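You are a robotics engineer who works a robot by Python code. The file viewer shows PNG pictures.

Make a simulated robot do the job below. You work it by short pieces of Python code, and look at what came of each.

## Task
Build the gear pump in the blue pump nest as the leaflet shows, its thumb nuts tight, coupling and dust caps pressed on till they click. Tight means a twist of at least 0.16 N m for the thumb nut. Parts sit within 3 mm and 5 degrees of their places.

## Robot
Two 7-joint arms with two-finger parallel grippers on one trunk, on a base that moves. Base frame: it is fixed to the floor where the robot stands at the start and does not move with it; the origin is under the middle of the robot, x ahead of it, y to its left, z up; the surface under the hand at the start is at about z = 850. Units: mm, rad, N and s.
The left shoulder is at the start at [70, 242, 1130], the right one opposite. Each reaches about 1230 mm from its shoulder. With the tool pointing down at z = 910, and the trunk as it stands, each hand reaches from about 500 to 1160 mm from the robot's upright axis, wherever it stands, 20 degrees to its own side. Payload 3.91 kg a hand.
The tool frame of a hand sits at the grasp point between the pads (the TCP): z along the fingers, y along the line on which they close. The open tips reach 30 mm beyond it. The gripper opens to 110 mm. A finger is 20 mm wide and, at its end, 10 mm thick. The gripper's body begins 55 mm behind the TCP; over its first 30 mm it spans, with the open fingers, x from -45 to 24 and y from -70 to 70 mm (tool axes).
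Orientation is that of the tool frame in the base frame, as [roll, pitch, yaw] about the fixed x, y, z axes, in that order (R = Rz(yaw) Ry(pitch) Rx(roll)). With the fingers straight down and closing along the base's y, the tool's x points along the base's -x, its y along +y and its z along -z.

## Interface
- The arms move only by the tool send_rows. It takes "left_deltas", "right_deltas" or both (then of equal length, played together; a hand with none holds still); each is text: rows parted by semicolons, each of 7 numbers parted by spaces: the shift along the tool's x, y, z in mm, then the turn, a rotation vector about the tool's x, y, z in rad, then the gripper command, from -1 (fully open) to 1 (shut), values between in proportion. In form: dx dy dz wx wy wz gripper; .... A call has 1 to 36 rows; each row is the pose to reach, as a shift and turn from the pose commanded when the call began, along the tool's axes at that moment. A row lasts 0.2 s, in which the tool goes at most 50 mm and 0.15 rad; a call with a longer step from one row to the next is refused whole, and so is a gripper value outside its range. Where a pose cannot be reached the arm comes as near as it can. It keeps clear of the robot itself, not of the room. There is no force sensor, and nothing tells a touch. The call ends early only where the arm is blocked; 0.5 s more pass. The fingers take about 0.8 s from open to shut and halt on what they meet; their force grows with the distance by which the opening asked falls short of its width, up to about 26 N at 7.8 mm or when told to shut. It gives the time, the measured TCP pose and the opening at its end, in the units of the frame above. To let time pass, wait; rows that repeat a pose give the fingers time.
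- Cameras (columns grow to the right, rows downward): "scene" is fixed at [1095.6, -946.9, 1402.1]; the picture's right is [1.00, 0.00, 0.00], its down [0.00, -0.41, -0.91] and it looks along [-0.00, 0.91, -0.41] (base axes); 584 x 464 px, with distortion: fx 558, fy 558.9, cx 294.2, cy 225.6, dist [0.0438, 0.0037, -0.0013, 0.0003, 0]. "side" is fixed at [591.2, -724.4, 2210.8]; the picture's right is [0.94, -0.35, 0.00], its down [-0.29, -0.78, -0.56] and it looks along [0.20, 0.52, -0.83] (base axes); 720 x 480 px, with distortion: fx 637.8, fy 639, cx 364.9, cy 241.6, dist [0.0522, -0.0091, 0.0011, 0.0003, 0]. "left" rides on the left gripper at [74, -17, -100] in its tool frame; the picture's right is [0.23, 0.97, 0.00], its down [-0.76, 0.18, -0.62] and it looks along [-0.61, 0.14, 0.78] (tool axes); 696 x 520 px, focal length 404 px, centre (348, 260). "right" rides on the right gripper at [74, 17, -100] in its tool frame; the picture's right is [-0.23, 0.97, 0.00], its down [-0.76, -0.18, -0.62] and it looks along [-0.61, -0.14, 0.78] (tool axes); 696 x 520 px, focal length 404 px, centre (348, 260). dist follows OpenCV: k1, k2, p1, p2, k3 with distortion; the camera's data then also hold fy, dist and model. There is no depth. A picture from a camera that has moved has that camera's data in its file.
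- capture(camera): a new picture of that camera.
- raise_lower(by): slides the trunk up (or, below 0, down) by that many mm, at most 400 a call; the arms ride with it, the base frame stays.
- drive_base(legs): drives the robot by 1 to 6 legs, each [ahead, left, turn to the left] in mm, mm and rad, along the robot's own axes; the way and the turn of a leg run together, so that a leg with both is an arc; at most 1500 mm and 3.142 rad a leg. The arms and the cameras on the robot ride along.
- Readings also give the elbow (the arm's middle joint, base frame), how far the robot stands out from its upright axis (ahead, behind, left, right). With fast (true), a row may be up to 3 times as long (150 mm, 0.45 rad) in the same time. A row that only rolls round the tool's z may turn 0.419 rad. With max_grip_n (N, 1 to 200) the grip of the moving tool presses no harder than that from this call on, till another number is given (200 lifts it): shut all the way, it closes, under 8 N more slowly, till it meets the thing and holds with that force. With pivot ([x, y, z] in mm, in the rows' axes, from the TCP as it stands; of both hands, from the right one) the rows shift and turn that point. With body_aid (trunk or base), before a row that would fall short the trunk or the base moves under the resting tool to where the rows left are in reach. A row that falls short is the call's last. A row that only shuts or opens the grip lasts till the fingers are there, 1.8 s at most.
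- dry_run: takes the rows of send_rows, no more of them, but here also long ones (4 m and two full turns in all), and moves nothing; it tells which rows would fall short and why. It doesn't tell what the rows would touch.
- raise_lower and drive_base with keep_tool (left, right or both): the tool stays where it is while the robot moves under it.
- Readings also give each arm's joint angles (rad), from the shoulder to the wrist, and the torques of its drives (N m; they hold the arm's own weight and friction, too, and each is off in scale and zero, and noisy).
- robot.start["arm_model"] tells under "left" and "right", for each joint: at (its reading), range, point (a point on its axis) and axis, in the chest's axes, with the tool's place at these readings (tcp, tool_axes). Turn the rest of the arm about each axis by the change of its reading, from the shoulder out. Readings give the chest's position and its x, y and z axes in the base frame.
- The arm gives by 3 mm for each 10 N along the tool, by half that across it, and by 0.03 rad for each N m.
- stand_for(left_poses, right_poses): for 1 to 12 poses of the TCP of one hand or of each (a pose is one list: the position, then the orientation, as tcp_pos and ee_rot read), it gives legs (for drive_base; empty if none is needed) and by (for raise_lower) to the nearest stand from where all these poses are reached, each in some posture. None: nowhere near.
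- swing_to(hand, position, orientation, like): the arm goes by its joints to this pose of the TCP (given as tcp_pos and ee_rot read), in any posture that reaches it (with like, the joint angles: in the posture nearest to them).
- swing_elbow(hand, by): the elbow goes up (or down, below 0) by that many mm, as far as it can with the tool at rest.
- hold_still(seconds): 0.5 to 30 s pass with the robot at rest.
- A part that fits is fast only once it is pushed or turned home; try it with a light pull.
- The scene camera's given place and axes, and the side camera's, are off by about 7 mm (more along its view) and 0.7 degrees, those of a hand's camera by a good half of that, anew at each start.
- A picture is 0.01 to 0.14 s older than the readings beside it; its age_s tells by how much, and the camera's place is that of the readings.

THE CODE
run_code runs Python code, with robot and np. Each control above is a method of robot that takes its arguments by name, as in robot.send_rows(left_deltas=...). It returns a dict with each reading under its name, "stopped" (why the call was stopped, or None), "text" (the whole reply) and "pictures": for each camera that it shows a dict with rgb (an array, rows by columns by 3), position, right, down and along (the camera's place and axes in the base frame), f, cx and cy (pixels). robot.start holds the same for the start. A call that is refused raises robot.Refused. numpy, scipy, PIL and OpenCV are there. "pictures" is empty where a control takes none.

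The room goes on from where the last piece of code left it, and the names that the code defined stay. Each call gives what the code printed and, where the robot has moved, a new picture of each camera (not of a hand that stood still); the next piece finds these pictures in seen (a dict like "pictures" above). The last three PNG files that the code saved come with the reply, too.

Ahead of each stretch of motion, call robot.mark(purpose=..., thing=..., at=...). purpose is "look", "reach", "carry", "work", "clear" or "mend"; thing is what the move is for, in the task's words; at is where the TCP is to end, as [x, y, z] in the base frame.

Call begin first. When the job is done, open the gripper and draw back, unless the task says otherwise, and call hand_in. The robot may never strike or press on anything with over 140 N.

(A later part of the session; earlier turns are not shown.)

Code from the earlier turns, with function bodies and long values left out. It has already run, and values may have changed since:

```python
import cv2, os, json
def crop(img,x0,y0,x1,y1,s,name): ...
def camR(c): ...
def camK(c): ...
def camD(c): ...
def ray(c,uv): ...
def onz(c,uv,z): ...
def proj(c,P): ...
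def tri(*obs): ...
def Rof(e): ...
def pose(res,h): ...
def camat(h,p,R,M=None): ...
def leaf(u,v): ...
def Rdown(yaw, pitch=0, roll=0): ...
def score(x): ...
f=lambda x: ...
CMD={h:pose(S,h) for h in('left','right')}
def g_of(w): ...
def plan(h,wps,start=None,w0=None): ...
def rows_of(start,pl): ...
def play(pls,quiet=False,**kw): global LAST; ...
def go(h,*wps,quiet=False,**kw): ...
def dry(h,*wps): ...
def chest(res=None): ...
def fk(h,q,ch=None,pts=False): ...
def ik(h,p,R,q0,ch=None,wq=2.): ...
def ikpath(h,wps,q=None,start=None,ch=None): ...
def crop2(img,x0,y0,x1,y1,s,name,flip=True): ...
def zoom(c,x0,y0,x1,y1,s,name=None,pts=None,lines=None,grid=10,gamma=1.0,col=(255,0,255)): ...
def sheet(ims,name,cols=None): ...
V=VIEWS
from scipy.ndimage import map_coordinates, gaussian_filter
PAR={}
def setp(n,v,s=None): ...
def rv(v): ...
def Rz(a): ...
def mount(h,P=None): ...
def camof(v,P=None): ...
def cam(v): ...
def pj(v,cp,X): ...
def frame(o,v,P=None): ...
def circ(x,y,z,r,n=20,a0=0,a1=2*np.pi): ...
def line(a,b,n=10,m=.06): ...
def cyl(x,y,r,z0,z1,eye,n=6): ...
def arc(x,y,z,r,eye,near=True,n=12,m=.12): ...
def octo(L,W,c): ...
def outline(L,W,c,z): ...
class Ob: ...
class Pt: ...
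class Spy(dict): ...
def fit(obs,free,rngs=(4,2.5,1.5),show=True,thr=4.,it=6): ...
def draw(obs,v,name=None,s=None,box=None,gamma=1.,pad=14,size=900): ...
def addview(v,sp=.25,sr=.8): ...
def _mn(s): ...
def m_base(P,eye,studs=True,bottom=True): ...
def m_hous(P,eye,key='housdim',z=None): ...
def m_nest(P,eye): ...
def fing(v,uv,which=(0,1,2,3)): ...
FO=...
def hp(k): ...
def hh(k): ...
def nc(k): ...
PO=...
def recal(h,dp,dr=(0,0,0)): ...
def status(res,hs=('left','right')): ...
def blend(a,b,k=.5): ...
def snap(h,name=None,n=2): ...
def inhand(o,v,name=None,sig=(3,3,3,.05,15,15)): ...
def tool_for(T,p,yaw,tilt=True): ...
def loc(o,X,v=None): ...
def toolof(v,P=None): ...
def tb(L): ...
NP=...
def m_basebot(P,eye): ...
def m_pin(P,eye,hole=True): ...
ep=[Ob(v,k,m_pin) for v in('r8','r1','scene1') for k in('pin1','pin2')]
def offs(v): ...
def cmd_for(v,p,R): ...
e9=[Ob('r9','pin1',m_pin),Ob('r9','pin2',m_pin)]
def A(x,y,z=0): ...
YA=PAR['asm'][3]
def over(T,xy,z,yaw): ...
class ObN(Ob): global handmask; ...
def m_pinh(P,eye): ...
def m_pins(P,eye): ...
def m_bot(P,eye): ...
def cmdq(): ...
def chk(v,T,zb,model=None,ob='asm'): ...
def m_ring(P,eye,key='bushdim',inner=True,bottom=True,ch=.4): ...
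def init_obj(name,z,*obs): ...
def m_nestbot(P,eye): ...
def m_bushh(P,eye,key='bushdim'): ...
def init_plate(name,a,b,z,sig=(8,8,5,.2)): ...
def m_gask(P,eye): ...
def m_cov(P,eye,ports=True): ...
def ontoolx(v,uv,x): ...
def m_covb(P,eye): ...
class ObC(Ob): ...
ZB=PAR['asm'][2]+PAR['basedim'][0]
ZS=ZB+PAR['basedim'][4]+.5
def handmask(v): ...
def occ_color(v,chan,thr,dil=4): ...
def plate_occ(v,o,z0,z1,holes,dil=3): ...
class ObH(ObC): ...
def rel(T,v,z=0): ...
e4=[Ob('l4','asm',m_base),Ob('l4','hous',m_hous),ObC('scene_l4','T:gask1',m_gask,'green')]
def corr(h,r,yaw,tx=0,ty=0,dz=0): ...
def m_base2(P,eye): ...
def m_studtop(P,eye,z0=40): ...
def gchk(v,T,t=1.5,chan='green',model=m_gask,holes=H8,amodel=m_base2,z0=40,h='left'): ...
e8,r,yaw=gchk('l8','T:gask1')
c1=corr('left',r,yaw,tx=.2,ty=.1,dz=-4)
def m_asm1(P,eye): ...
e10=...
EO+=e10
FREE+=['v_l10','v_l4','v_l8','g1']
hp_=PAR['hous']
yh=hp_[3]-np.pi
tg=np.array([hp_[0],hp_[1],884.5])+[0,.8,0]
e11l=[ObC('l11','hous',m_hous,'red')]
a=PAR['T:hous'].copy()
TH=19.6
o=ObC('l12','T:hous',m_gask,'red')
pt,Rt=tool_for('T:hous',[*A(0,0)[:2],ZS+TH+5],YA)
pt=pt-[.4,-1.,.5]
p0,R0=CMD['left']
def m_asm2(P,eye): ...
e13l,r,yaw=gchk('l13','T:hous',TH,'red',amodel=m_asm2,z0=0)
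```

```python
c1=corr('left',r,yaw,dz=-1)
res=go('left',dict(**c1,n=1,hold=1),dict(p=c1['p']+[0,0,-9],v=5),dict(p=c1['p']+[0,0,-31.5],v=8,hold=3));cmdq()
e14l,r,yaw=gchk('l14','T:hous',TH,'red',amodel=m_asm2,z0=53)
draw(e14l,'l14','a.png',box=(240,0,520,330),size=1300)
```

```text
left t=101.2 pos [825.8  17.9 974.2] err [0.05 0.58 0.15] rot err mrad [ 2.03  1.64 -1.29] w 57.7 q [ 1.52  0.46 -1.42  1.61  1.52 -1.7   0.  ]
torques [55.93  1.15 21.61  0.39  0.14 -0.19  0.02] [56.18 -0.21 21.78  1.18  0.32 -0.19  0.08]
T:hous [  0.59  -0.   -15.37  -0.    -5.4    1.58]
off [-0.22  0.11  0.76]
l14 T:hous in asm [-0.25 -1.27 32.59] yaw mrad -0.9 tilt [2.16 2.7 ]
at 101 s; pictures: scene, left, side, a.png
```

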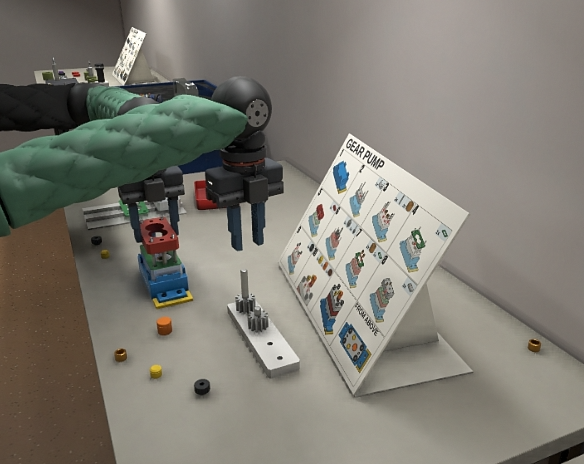

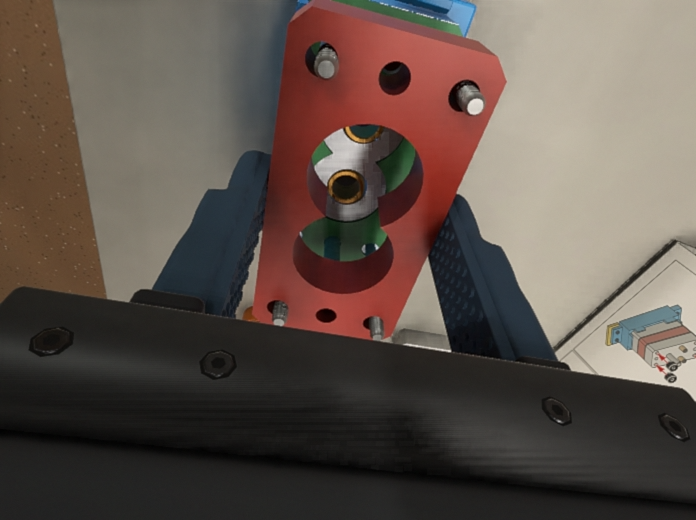

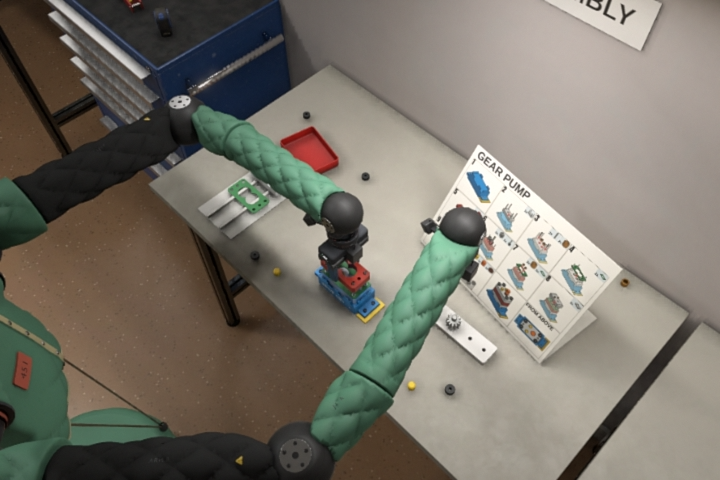

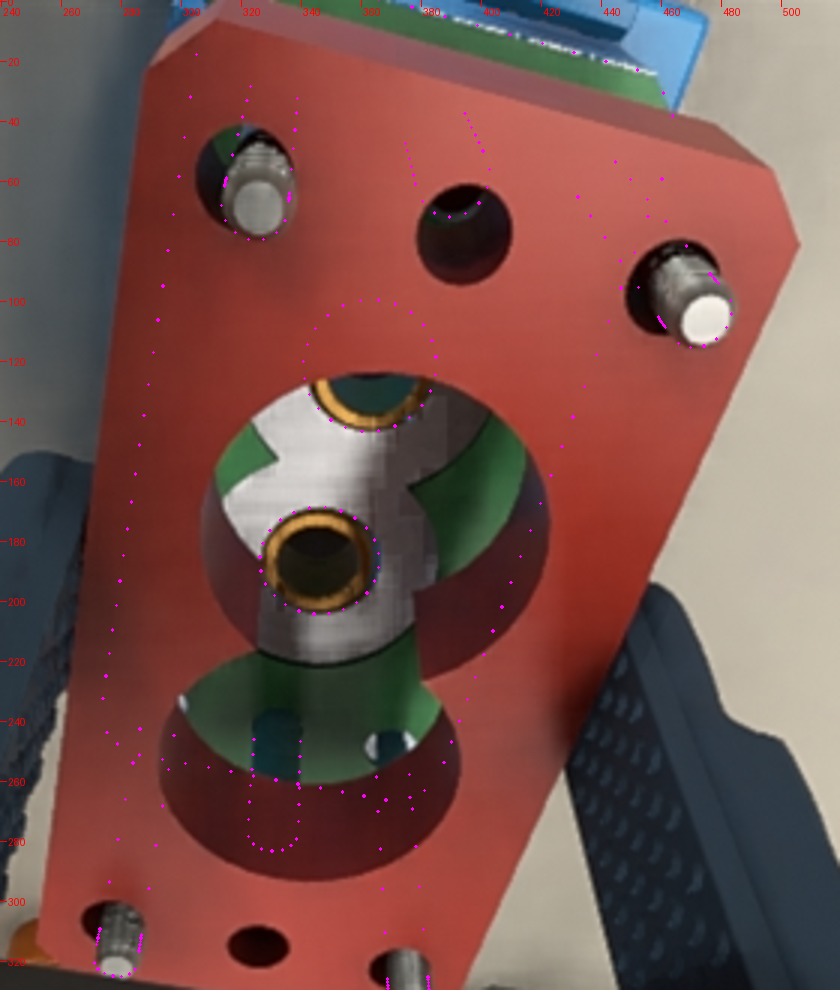

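```python
c1=corr('left',r,yaw,tx=-.2,ty=0,dz=-.5)
res=go('left',dict(**c1,n=1,hold=1),dict(p=c1['p']+[0,0,-7.5],v=2.5,hold=2));cmdq()
e15l,r,yaw=gchk('l15','T:hous',TH,'red',amodel=m_asm2,z0=47)
draw(e15l,'l15','a.png',box=(240,0,520,330),size=1000)
```

```text
left t=103.1 pos [826.8  18.5 966.5] err [-0.12  0.7   0.45] rot err mrad [ 2.03  1.64 -4.2 ] w 57.7 q [ 1.52  0.46 -1.42  1.6   1.51 -1.7  -0.01]
torques [56.18 -0.21 21.78  1.18  0.32 -0.19  0.08] [55.85  0.43 22.26  0.85  0.16 -0.24  0.04]
T:hous [  0.59  -0.03 -15.38  -0.    -4.49   0.4 ]
off [ 0.55 -0.11  1.02]
l15 T:hous in asm [ 0.36  0.61 24.84] yaw mrad -1.3 tilt [0.8  1.59]
at 103 s; pictures: scene, left, side, a.png
```

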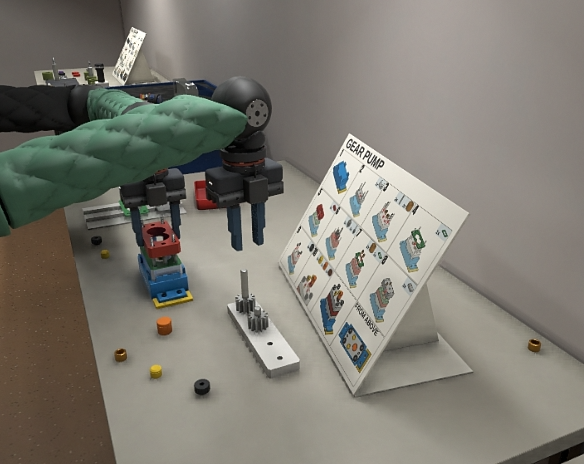

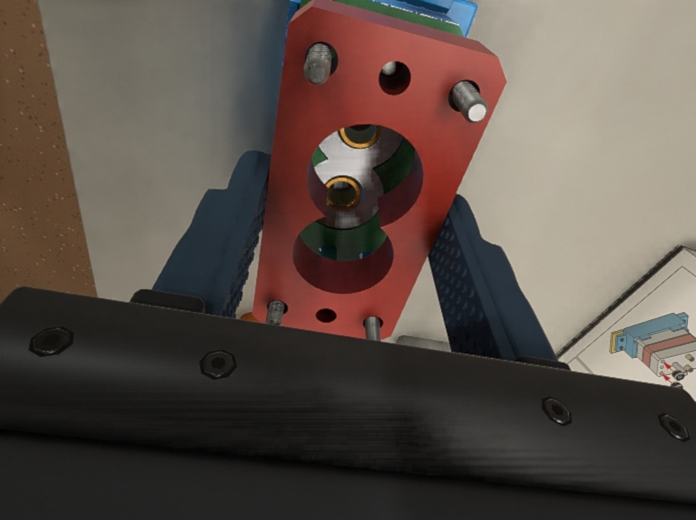

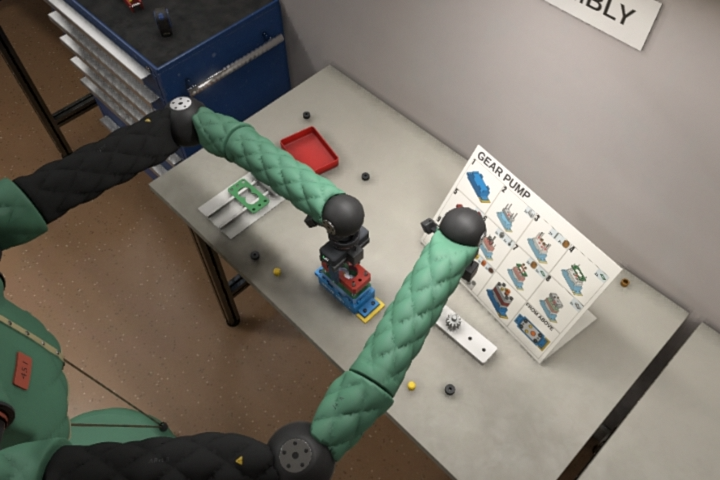

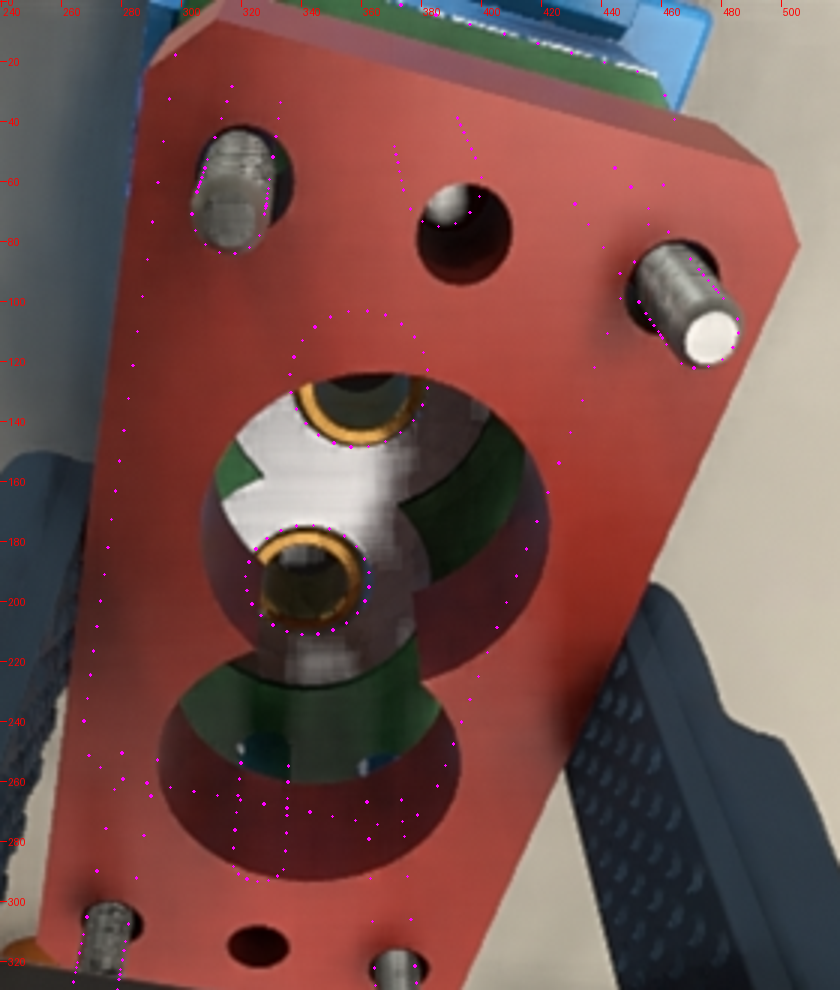

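```python
c1=corr('left',np.array(r)*.6,yaw,dz=-4)
res=go('left',dict(**c1,v=4),dict(p=c1['p']+[0,0,-20.3],v=5,hold=2));cmdq()
e16l,r,yaw=gchk('l16','T:hous',TH,'red',amodel=m_asm2,z0=26)
draw(e16l,'l16','a.png',box=(240,0,520,330),size=1000)
```

```text
left t=105.0 pos [827.   17.  944.8] err [ 0.5  -0.84  3.05] rot err mrad [-0.7   0.38 -2.5 ] w 57.7 q [ 1.49  0.47 -1.43  1.61  1.49 -1.67 -0.01]
torques [55.85  0.43 22.26  0.85  0.16 -0.24  0.04] [51.18  0.01 18.85  1.62  0.51 -0.52  0.02]
T:hous [  0.57  -0.01 -15.5   -0.    -0.17  -1.74]
off [ 0.19 -0.81  2.27]
l16 T:hous in asm [ 0.75 -0.3   1.68] yaw mrad 1.1 tilt [-4.32 -2.09]
at 105 s; pictures: scene, left, side, a.png
```

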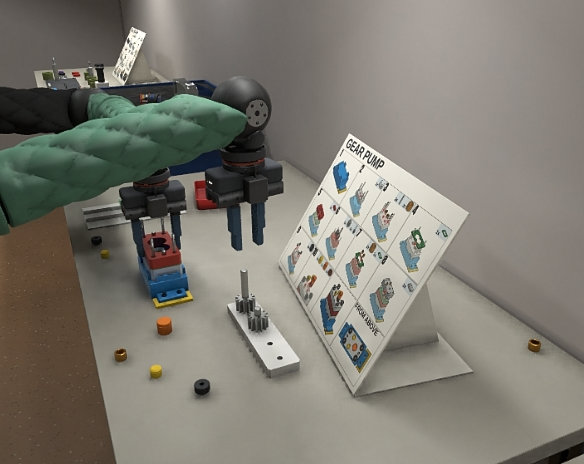

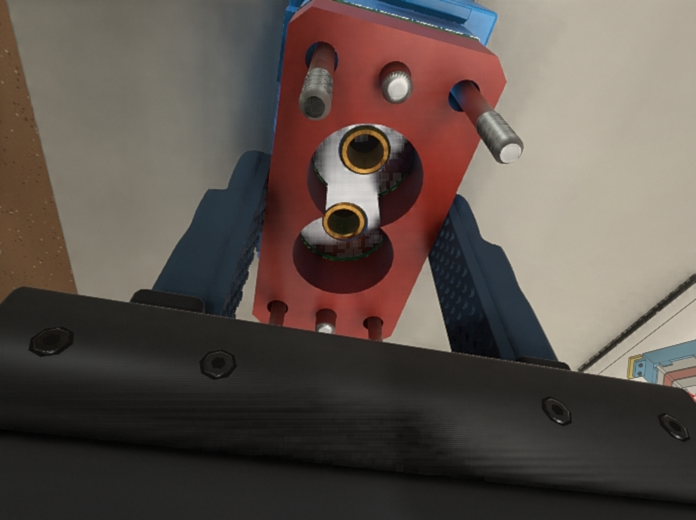

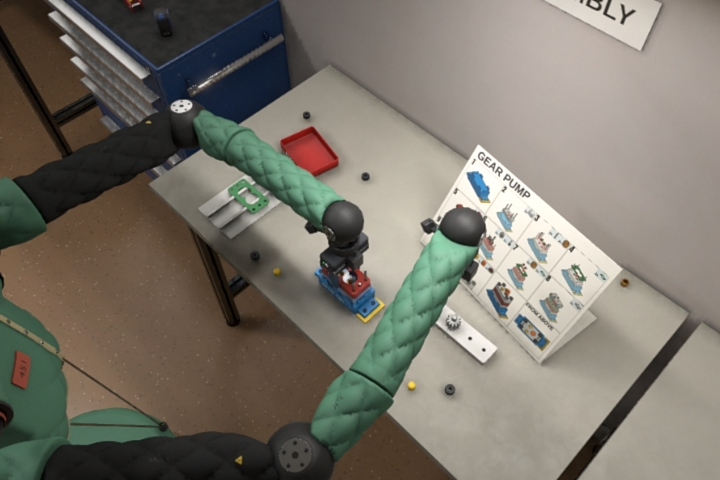

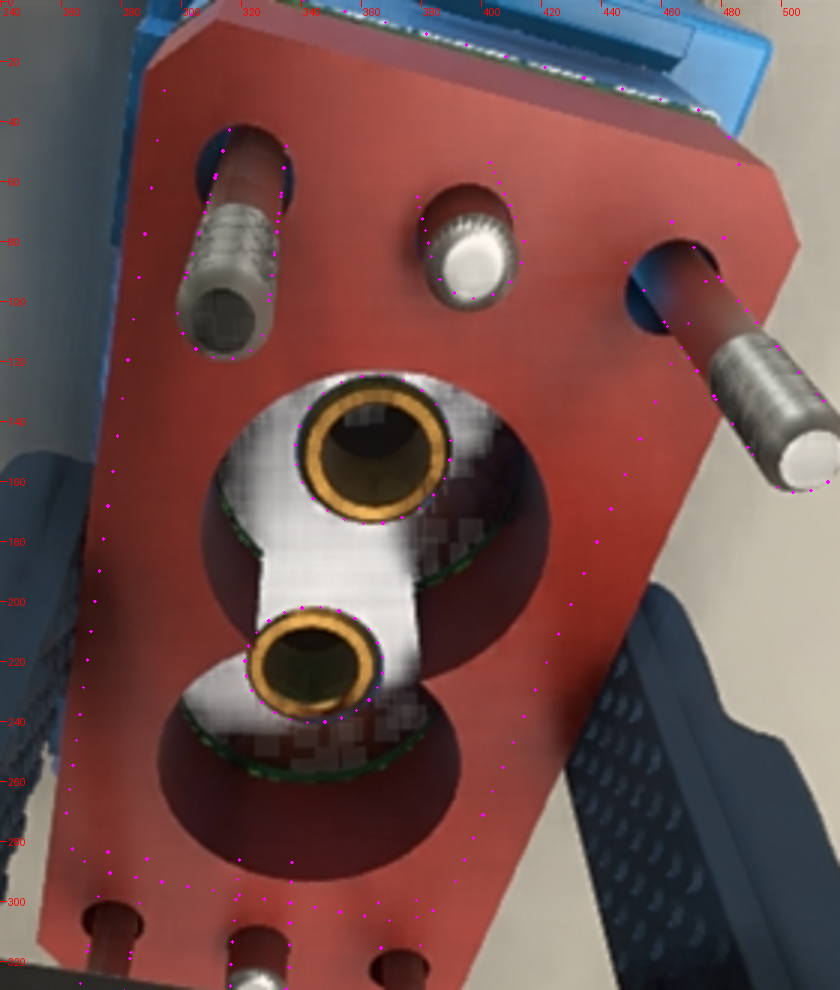

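```python
c1=corr('left',r,yaw*.5,dz=1.2)
robot.mark(purpose='clear',thing='housing',at=[827.,17.,1010.])
res=go('left',dict(**c1,n=1,hold=1),dict(w=72,n=1,hold=1),dict(p=c1['p']+[0,0,66],v=30,hold=1))
c=snap('left','l17',4);snap('scene','scene_l17',3)
ZH=ZB+1.5+TH
setp('h1',[*A(0,0)[:2],ZH,YA,0,0],[1,1,2,.02,20,20])
def m_asm3(P,eye):
    sx,sy,bx,dx=P['holes'];t,rd,rb,rs,hs=P['basedim']
    return [circ(-bx,0,t,rb,24),circ(bx,0,t,rb,24)]+m_studtop(P,eye,26)
e17l=[Ob('l17','asm',m_asm3),ObC('l17','h1',m_gask,'red')]
fit(e17l,['v_l17','h1'],rngs=(4,2,1.5));print(loc('asm',PAR['h1'][:3])-[0,0,PAR['basedim'][0]])
sheet([draw(e17l,'l17',box=(260,0,480,290),size=1000),zoom(V['scene_l17'],125,205,205,300,9)],'a.png')
g=PAR['gask2'];pw=np.array([g[0],g[1],990])+Rz(g[3])@[-15,0,0]
robot.mark(purpose='reach',thing='gasket',at=[float(g[0]),float(g[1]),891.])
res=go('left',dict(p=[800,85,1020]),dict(p=pw,R=Rdown(g[3]),w=68,hold=1))
c=snap('left','l18',4)
```

```text
left t=107.2 pos [ 825.6   18.7 1009.7] err [-0.86  0.05  0.75] rot err mrad [-0.21  1.7  -1.97] w 72.7 q [ 1.56  0.46 -1.4   1.6   1.55 -1.73 -0.  ]
v_l17 [-0.128, -0.711, 0.204, 0.07, 0.267, -1.266] +- [0.1, 0.11, 0.21, 1.22, 1.19, 0.86]
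h1 [826.74, 16.776, 928.958, -1.14, 0.163, -3.013] +- [0.08, 0.09, 0.29, 0.0, 3.93, 6.37]
l17/asm n119 0.16 | l17/h1 n186 0.18
[ 0.31 -0.42 21.71]
left t=110.9 pos [672.  385.1 989.2] err [ 0.53 -1.24 -0.8 ] rot err mrad [-0.35 -4.1  -1.01] w 68.7 q [ 1.5   1.19 -1.36  2.04  1.6  -1.7  -0.3 ]
at 111 s; pictures: scene, left, side, a.png
```

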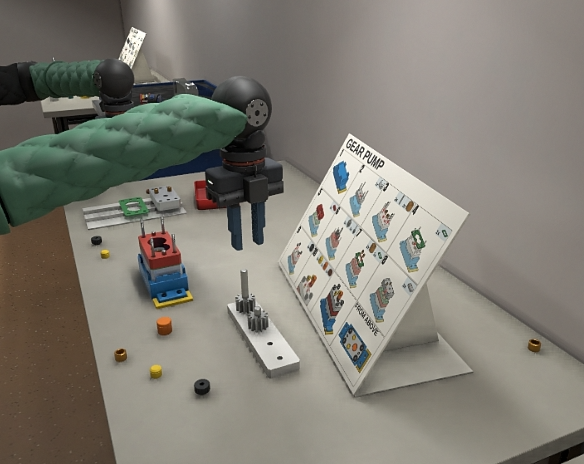

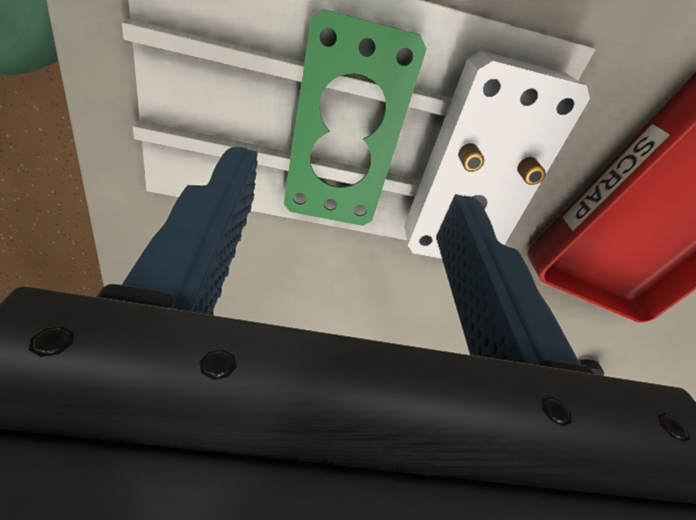

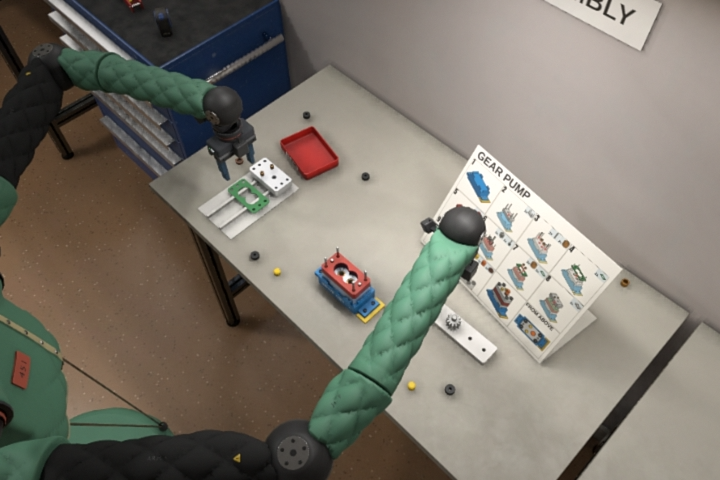

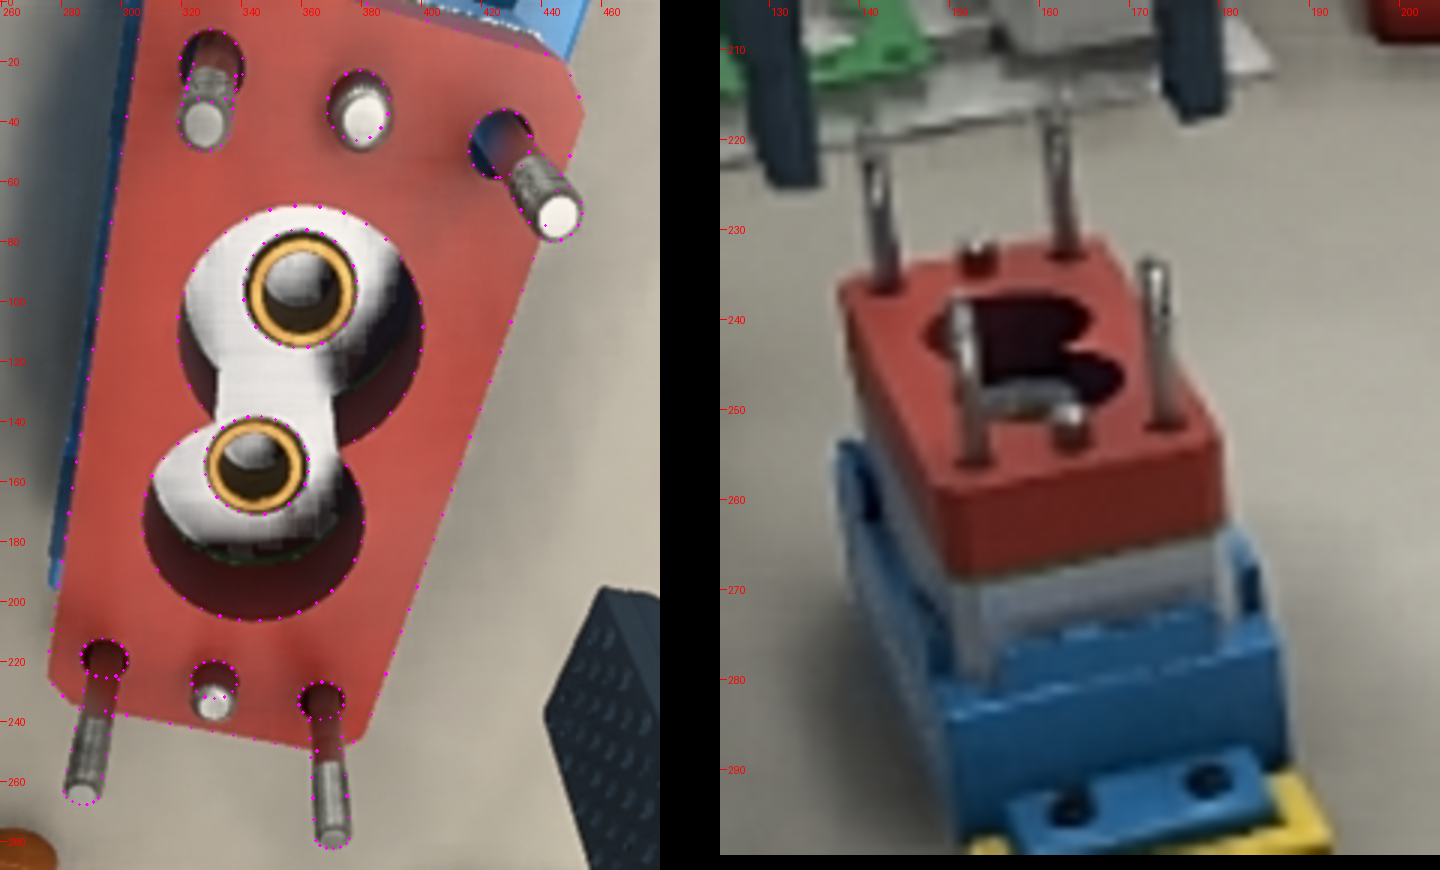

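```python
snap('right','r28',4)
setp('geardim',[21,17.3,12,6.0],[2,1,1,.5])   # thickness, tip r, root r, shaft r
setp('tooth',[1.7,1.6,.6],[.5,.5,.5])
setp('shaft',[34.5,75,13],[3,3,2])            # idler top, drive top, lower stub (from the gear's lower face)
def m_teeth(P,eye,z=None):
    t,rt,rr,rs=P['geardim'];w0,w1,w2=P['tooth'];z=t if z is None else z;X=[];T=[]
    for k in range(12):
        M=Rz(k*np.pi/6)
        for s in(-1,1):
            for r,w,tx in((13,w0,0),(14.3,(w0+w1)/2,-.05),(15.5,w1*.8+w2*.2,-.3),(16.5,w1*.4+w2*.6,-.45)):
                X.append(M@[r,s*w,z]);T.append(M@np.array([1,s*tx,0])/np.hypot(1,tx))
        X.append(M@[rt,0,z]);T.append(M@[0,1,0])
        M=Rz((k+.5)*np.pi/6);X.append(M@[rr,0,z]);T.append(M@[0,1,0])
    return [(np.array(X),np.array(T))]
def m_gear(P,eye,k=0,teeth=True):
    t,rt,rr,rs=P['geardim'];h=P['shaft'][k]
    return (m_teeth(P,eye) if teeth else [])+cyl(0,0,rs,t+1,h-2,eye,6+6*k)+[arc(0,0,t,rs,eye,True,10),arc(0,0,h-.9,rs,eye,False,10)]
c8=cam('r8');pts=onz(c8,[(447,42),(406,93),(361,56),(401,2)],886.5);cen=np.array([1025.3,-164.6]);print(pts,np.arctan2(*(pts[:,:2]-cen)[:,::-1].T)%(np.pi/6),np.linalg.norm(pts[:,:2]-cen,axis=1))
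setp('idler',[*cen,865.6,np.mean(np.arctan2(*(pts[:,:2]-cen)[:,::-1].T)%(np.pi/6))],[3,3,1e-6,.2])
sheet([zoom(V['r28'],310,0,400,175,7),zoom(V['r9'],345,0,490,135,8)],'a.png')
```

```text
[[1035.99 -151.01  886.5 ]
 [1039.88 -175.31  886.5 ]
 [1015.64 -179.29  886.5 ]
 [1012.55 -155.55  886.5 ]] [0.38 0.41 0.47 0.43] [17.29 18.09 17.58 15.63]
at 111 s; pictures: none, as the robot has not moved
```

```python
V['r27']['cmd']=V['r27']['cmd'];addview('r28',.8,2)
def m_rackholes(P,eye): return [circ(0,0,P['pindim'][2],P['pindim'][3],16)]
er=[Ob('r28','pin1',m_rackholes),Ob('r28','pin2',m_rackholes),Ob('r28','bush3',m_ring)]
fit(er[:2],['v_r28'],rngs=(4,2),show=False)
ei=[Ob(v,'idler',m_gear) for v in('r8','r9','r10','r28')]+[Ob(v,'idler',m_gear,teeth=False) for v in('r1','scene1')]
fit(ei+ep+e9+er[:2],['idler','geardim','tooth','shaft','v_r10','v_r9','v_r28'],rngs=(3,2,1.5))
def phase_scan(o,name,lo=0,hi=np.pi/6):
    c=V[o.v]
    if 'sm' not in c: c['sm']=gaussian_filter(c['rgb'].astype(np.float32),(.5,.5,0))
    gy,gx=np.gradient(c['sm'].mean(2));best=[];cp=camof(o.v)
    for a in np.linspace(lo,hi,40,endpoint=False):
        Q=dict(PAR);Q[name]=PAR[name].copy();Q[name][3]=a
        X,T=o.pts(Q,cp,True);uv=pj(o.v,cp,X);t=pj(o.v,cp,X+.05*T)-uv;t/=np.linalg.norm(t,axis=1,keepdims=True)
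        g=np.abs(-t[:,1]*map_coordinates(gx,uv[:,::-1].T,order=1)+t[:,0]*map_coordinates(gy,uv[:,::-1].T,order=1))
        best.append((np.sqrt(g).mean(),a))
    return max(best)
setp('drive',[1001.3,-110.4,865.6,0],[3,3,1e-6,1])
ed=[Ob('r28','drive',m_gear,k=1)]+[Ob(v,'drive',m_gear,teeth=False,k=1) for v in('r1','scene1','scene7','side1')]
PAR['drive'][3]=phase_scan(Ob('r28','drive',m_teeth),'drive')[1]
fit(ed+ei,['drive','shaft'],rngs=(3,2,1.5))
sheet([draw(ei,'r9',size=800),draw(ei+ed,'r28',size=1000)],'a.png')
```

```text
idler [1025.419, -165.043, 865.6, 0.428] +- [0.06, 0.03, 0.0, 0.0]
geardim [23.317, 17.019, 11.557, 5.887] +- [0.23, 0.05, 0.04, 0.03]
tooth [1.568, 1.429, 0.301] +- [0.02, 0.04, 0.07]
shaft [35.222, 75.0, 13.0] +- [0.24, 3.0, 2.0]
v_r10 [0.083, 0.02, -0.364, -0.179, 0.187, 0.449] +- [0.11, 0.06, 0.33, 1.45, 1.48, 1.22]
v_r9 [0.182, -0.201, -0.062, 0.081, 0.142, 0.271] +- [0.07, 0.05, 0.22, 1.39, 1.42, 0.95]
v_r28 [0.427, 0.061, -0.51, 0.979, 0.583, -0.739] +- [0.26, 0.29, 0.58, 1.69, 1.77, 1.4]
r10/idler n139 0.21 | r28/idler n149 0.19 | r1/idler n32 0.17 | scene1/idler n32 0.18 | r8/pin1 n32 0.14 | r8/pin2 n25 0.16 | r1/pin1 n32 0.15 | r1/pin2 n32 0.07 | scene1/pin1 n32 0.08 | scene1/pin2 n32 0.06 | r9/pin1 n32 0.21 | r9/pin2 n0 0.00 | r28/pin1 n16 0.13 | r28/pin2 n16 0.10
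drive [1000.595, -110.651, 865.6, 0.426] +- [0.04, 0.04, 0.0, 0.0]
shaft [36.325, 71.207, 13.0] +- [0.13, 0.35, 2.0]
r28/drive n155 0.17 | r1/drive n4 0.17 | scene1/drive n44 0.13 | scene7/drive n44 0.14 | side1/drive n7 0.28 | r8/idler n148 0.18 | r9/idler n143 0.20 | r10/idler n139 0.20 | r28/idler n149 0.17 | r1/idler n32 0.14 | scene1/idler n32 0.19
at 111 s; pictures: a.png
```

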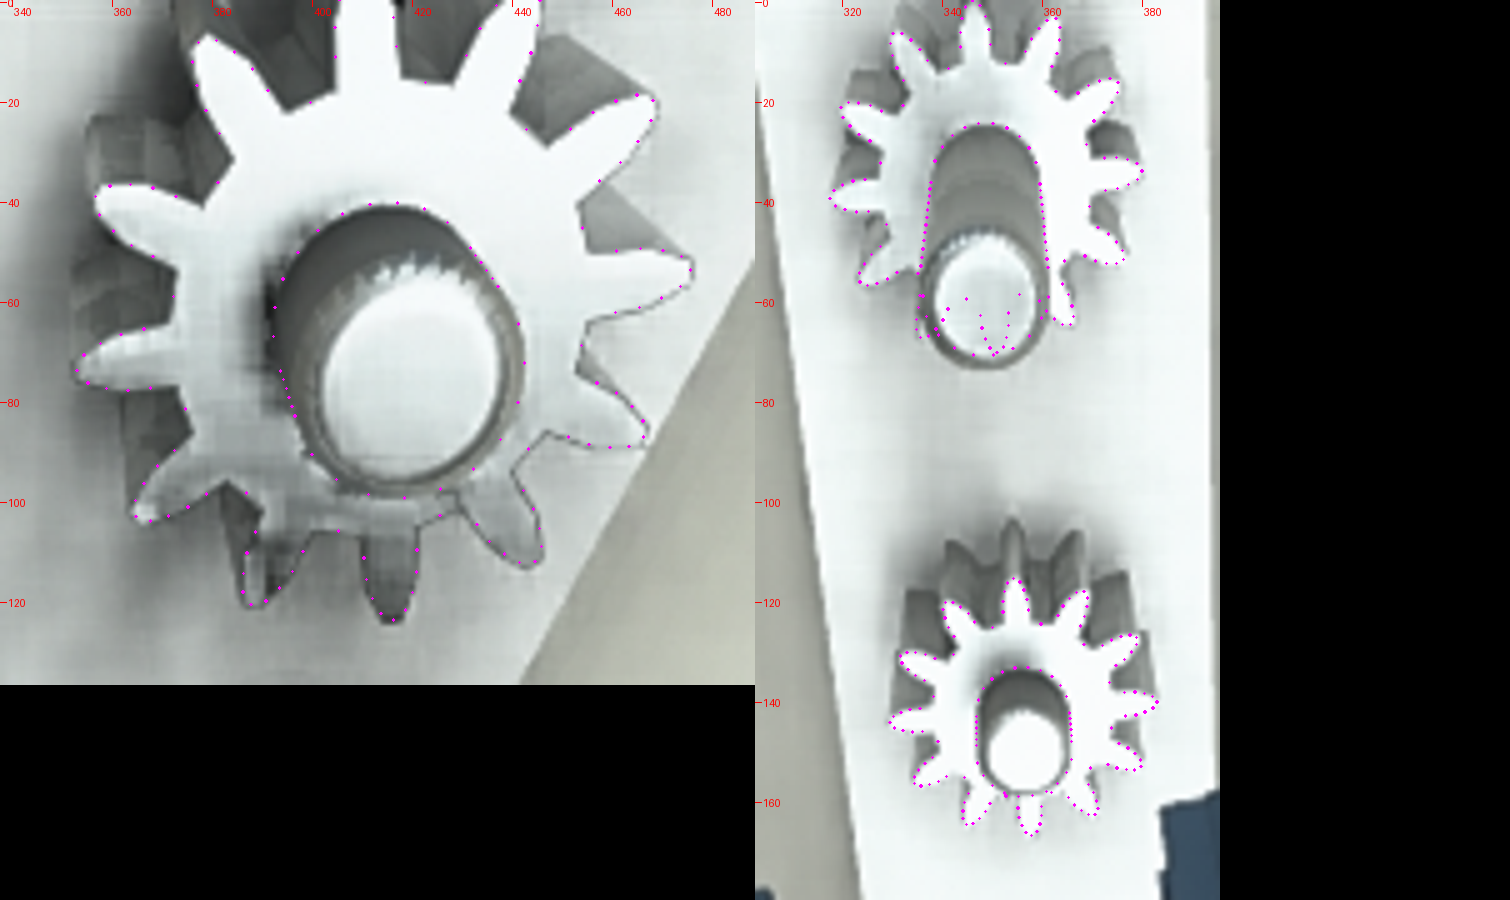

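```python
PAR['shaft'][1]=75.5
yi=-1.0;tg=np.array([*PAR['idler'][:2],921.8])-[.3,.5,-.5]
robot.mark(purpose='reach',thing='idler gear',at=list(map(float,tg)))
res=go('right',dict(p=tg+[0,0,45],R=Rdown(yi),w=24,v=30),dict(p=tg,v=15,hold=2))
c=snap('right','r29',3)
e29=[Ob('r29','idler',m_gear),Ob('r29','drive',m_gear,k=1),Ob('r29','pin1',m_rackholes),Ob('r29','pin2',m_rackholes)]
fit(e29,['v_r29'],rngs=(5,3,1.5))
inhand('idler','r29');print(PAR['T:idler'],offs('r29')[0])
draw(e29,'r29','a.png',box=(270,0,440,310),size=1300)
```

```text
right t=112.8 pos [1026.6 -164.3  920.1] err [ 1.48  1.24 -2.2 ] rot err mrad [-2.84 -1.12 -0.59] w 24.1 q [ 1.51  0.4  -1.46  1.01 -1.67  1.61 -1.54]
v_r29 [-0.617, -0.091, -0.198, -0.39, 0.064, -0.597] +- [0.04, 0.05, 0.14, 1.05, 1.06, 0.74]
r29/idler n92 0.21 | r29/drive n76 0.37 | r29/pin1 n16 0.20 | r29/pin2 n5 0.15
[  0.02   0.16 -55.4    1.43   0.56   1.79] [ 0.12  0.53 -1.3 ]
at 113 s; pictures: scene, right, side, a.png
```

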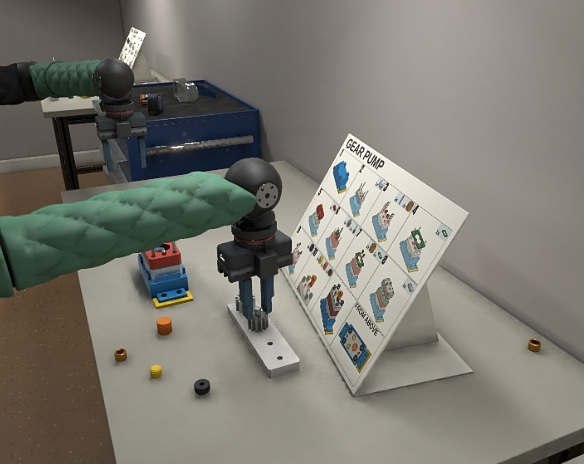

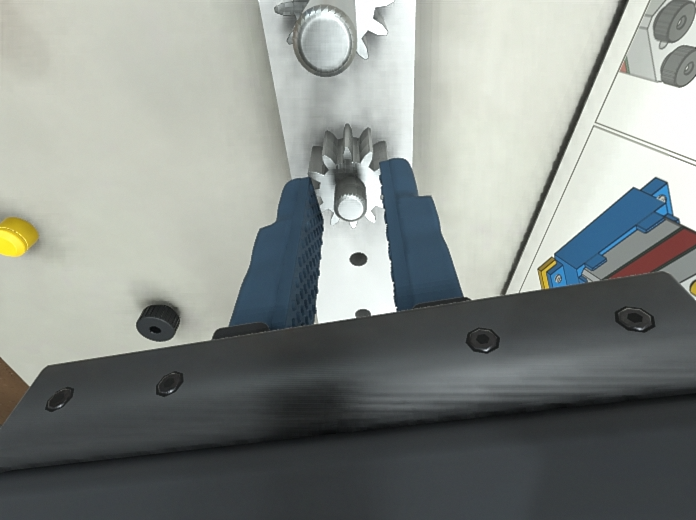

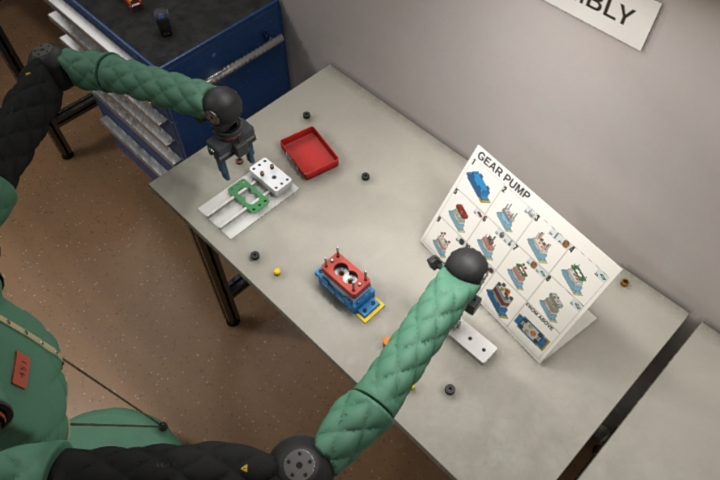

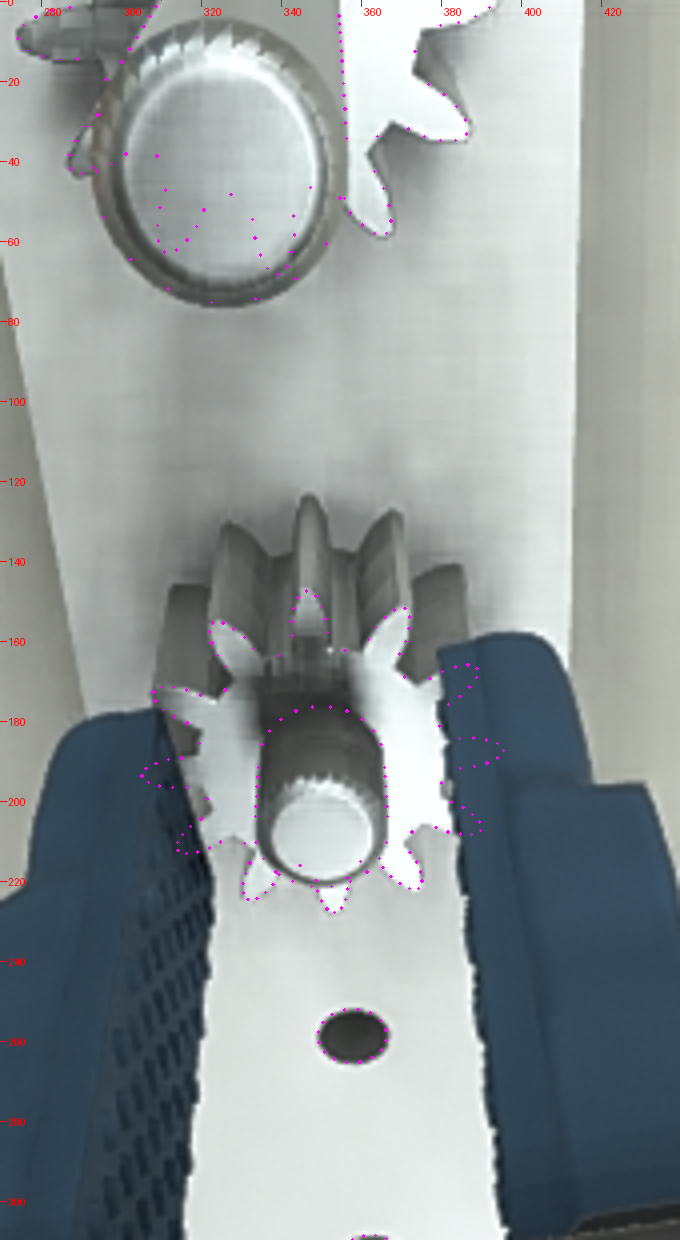

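```python
setp('gearbot',[1.],2)
def m_teethb(P,eye):
    X,T=m_teeth(P,eye,P['gearbot'][0])[0];d=eye[:2]/np.linalg.norm(eye[:2]);rr=np.linalg.norm(X[:,:2],axis=1)
    X0,_=m_teeth(PAR,eye,0)[0];r0_=np.linalg.norm(X0[:,:2],axis=1)
    return [(X,T)]
def teeth_low(o,v):
    cp=camof(v);p,R=frame(o,v);eye=R.T@(cp[0]-p);X0,_=m_teeth(PAR,eye,0)[0];d=eye[:2]/np.linalg.norm(eye[:2]);r0_=np.linalg.norm(X0[:,:2],axis=1)
    sel=(X0[:,:2]@d/r0_>.75)&(r0_>16)
    def f_(P,eye):
        X,T=m_teeth(P,eye,P['gearbot'][0])[0];return [(X[sel],T[sel])]
    return f_
ol=Ob('r29','idler',teeth_low('idler','r29'));fit([ol],['gearbot'],rngs=(3,2))
a=PAR['T:idler'].copy()
res=go('right',dict(w=0,hold=1))
setp('T:idler',[a[0],0,a[2],a[3],0,0],[.6,.3,.4,.05,4,10])
GB=PAR['gearbot'][0]
yip=YA+.15
pt,Rt=over('T:idler',A(-15.2,-.2),ZH+4-GB,yip);pt=pt-[-.6,.1,-.4];print(pt)
robot.mark(purpose='carry',thing='idler gear',at=[float(pt[0]),float(pt[1]),float(pt[2]-25)])
p0,R0=CMD['right']
res=go('right',dict(p=p0+[0,0,20],v=10),dict(p=p0+[0,0,75],v=30),dict(p=p0+[-35,20,128]),dict(p=pt+[12,-14,68],R=Rt),dict(p=pt+[0,0,45],v=25),dict(p=pt,v=18,hold=3))
c=snap('right','r30',3);snap('scene','scene30',4);V['scene30']['tv']='r30'
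og=[Ob('r30','T:idler',m_gear),Ob('r30','T:idler',teeth_low('T:idler','r30'))]
fit(og,['T:idler'],rngs=(3,2,1.5))
def disc_occ(v,o,r,z0,z1,dil=3):
    cp=camof(v);p,R=frame(o,v);H,W=V[v]['rgb'].shape[:2];m=np.zeros((H,W),np.uint8)
    X=np.r_[circ(0,0,z0,r,30)[0],circ(0,0,z1,r,30)[0]]@R.T+p
    cv2.fillConvexPoly(m,cv2.convexHull(pj(v,cp,X).round().astype(np.int32)),1)
    return cv2.dilate(m,cv2.getStructuringElement(cv2.MORPH_ELLIPSE,(2*dil+1,2*dil+1)))
V['r30']['occ']=disc_occ('r30','T:idler',17.2,0,24)
e30=[Ob('r30','asm',m_studtop,z0=26),ObC('r30','h1',m_gask,'red')]
fit(e30,['v_r30'],rngs=(5,3,1.5))
def relg(T,v,z):
    p,R=frame(T,v);r=loc('asm',p+R@[0,0,z])-[0,0,PAR['basedim'][0]];M=frame('asm',None)[1].T@R
    ph=(np.arctan2(M[1,0],M[0,0])+np.pi/12)%(np.pi/6)-np.pi/12
    print(v,T,'in asm',r,'phase deg %.1f'%np.degrees(ph),'tilt',M[:2,2]*1000,'off',offs(v)[0]);return r,ph
r,ph=relg('T:idler','r30',GB)
sheet([draw(og+e30,'r30',box=(250,40,460,310),size=1100),draw([Ob('scene30','T:idler',m_gear)],'scene30',box=(130,205,190,265),s=12)],'a.png')
```

```text
gearbot [0.146] +- [0.35]
r29/idler n9 0.11
right t=113.8 pos [1024.  -165.9  920. ] err [-1.12 -0.36 -2.3 ] rot err mrad [ 2.84  1.12 -0.59] w 11.2 q [ 1.51  0.4  -1.46  1.01 -1.67  1.61 -1.54]
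[821.08  30.89 988.07]
right t=117.7 pos [820.6  32.  986.1] err [-0.48  1.11 -1.97] rot err mrad [ 0.29 -4.1  -1.07] w 11.2 q [ 1.54  0.39 -1.43  1.57 -1.61  1.69 -0.97]
T:idler [0.275, 0.077, -55.302, 1.42, -0.049, -6.152] +- [0.2, 0.11, 0.36, 0.01, 3.47, 6.03]
r30/T:idler n32 0.26 | r30/T:idler n9 0.30
v_r30 [-0.132, -0.168, 0.374, 0.479, 0.069, -0.282] +- [0.08, 0.08, 0.19, 1.24, 1.25, 1.18]
r30/asm n37 0.36 | r30/h1 n89 0.20
r30 T:idler in asm [-15.11   0.35  25.06] phase deg -0.1 tilt [-6.35 -2.93] off [-0.37  0.39 -0.61]
at 118 s; pictures: scene, right, side, a.png
```

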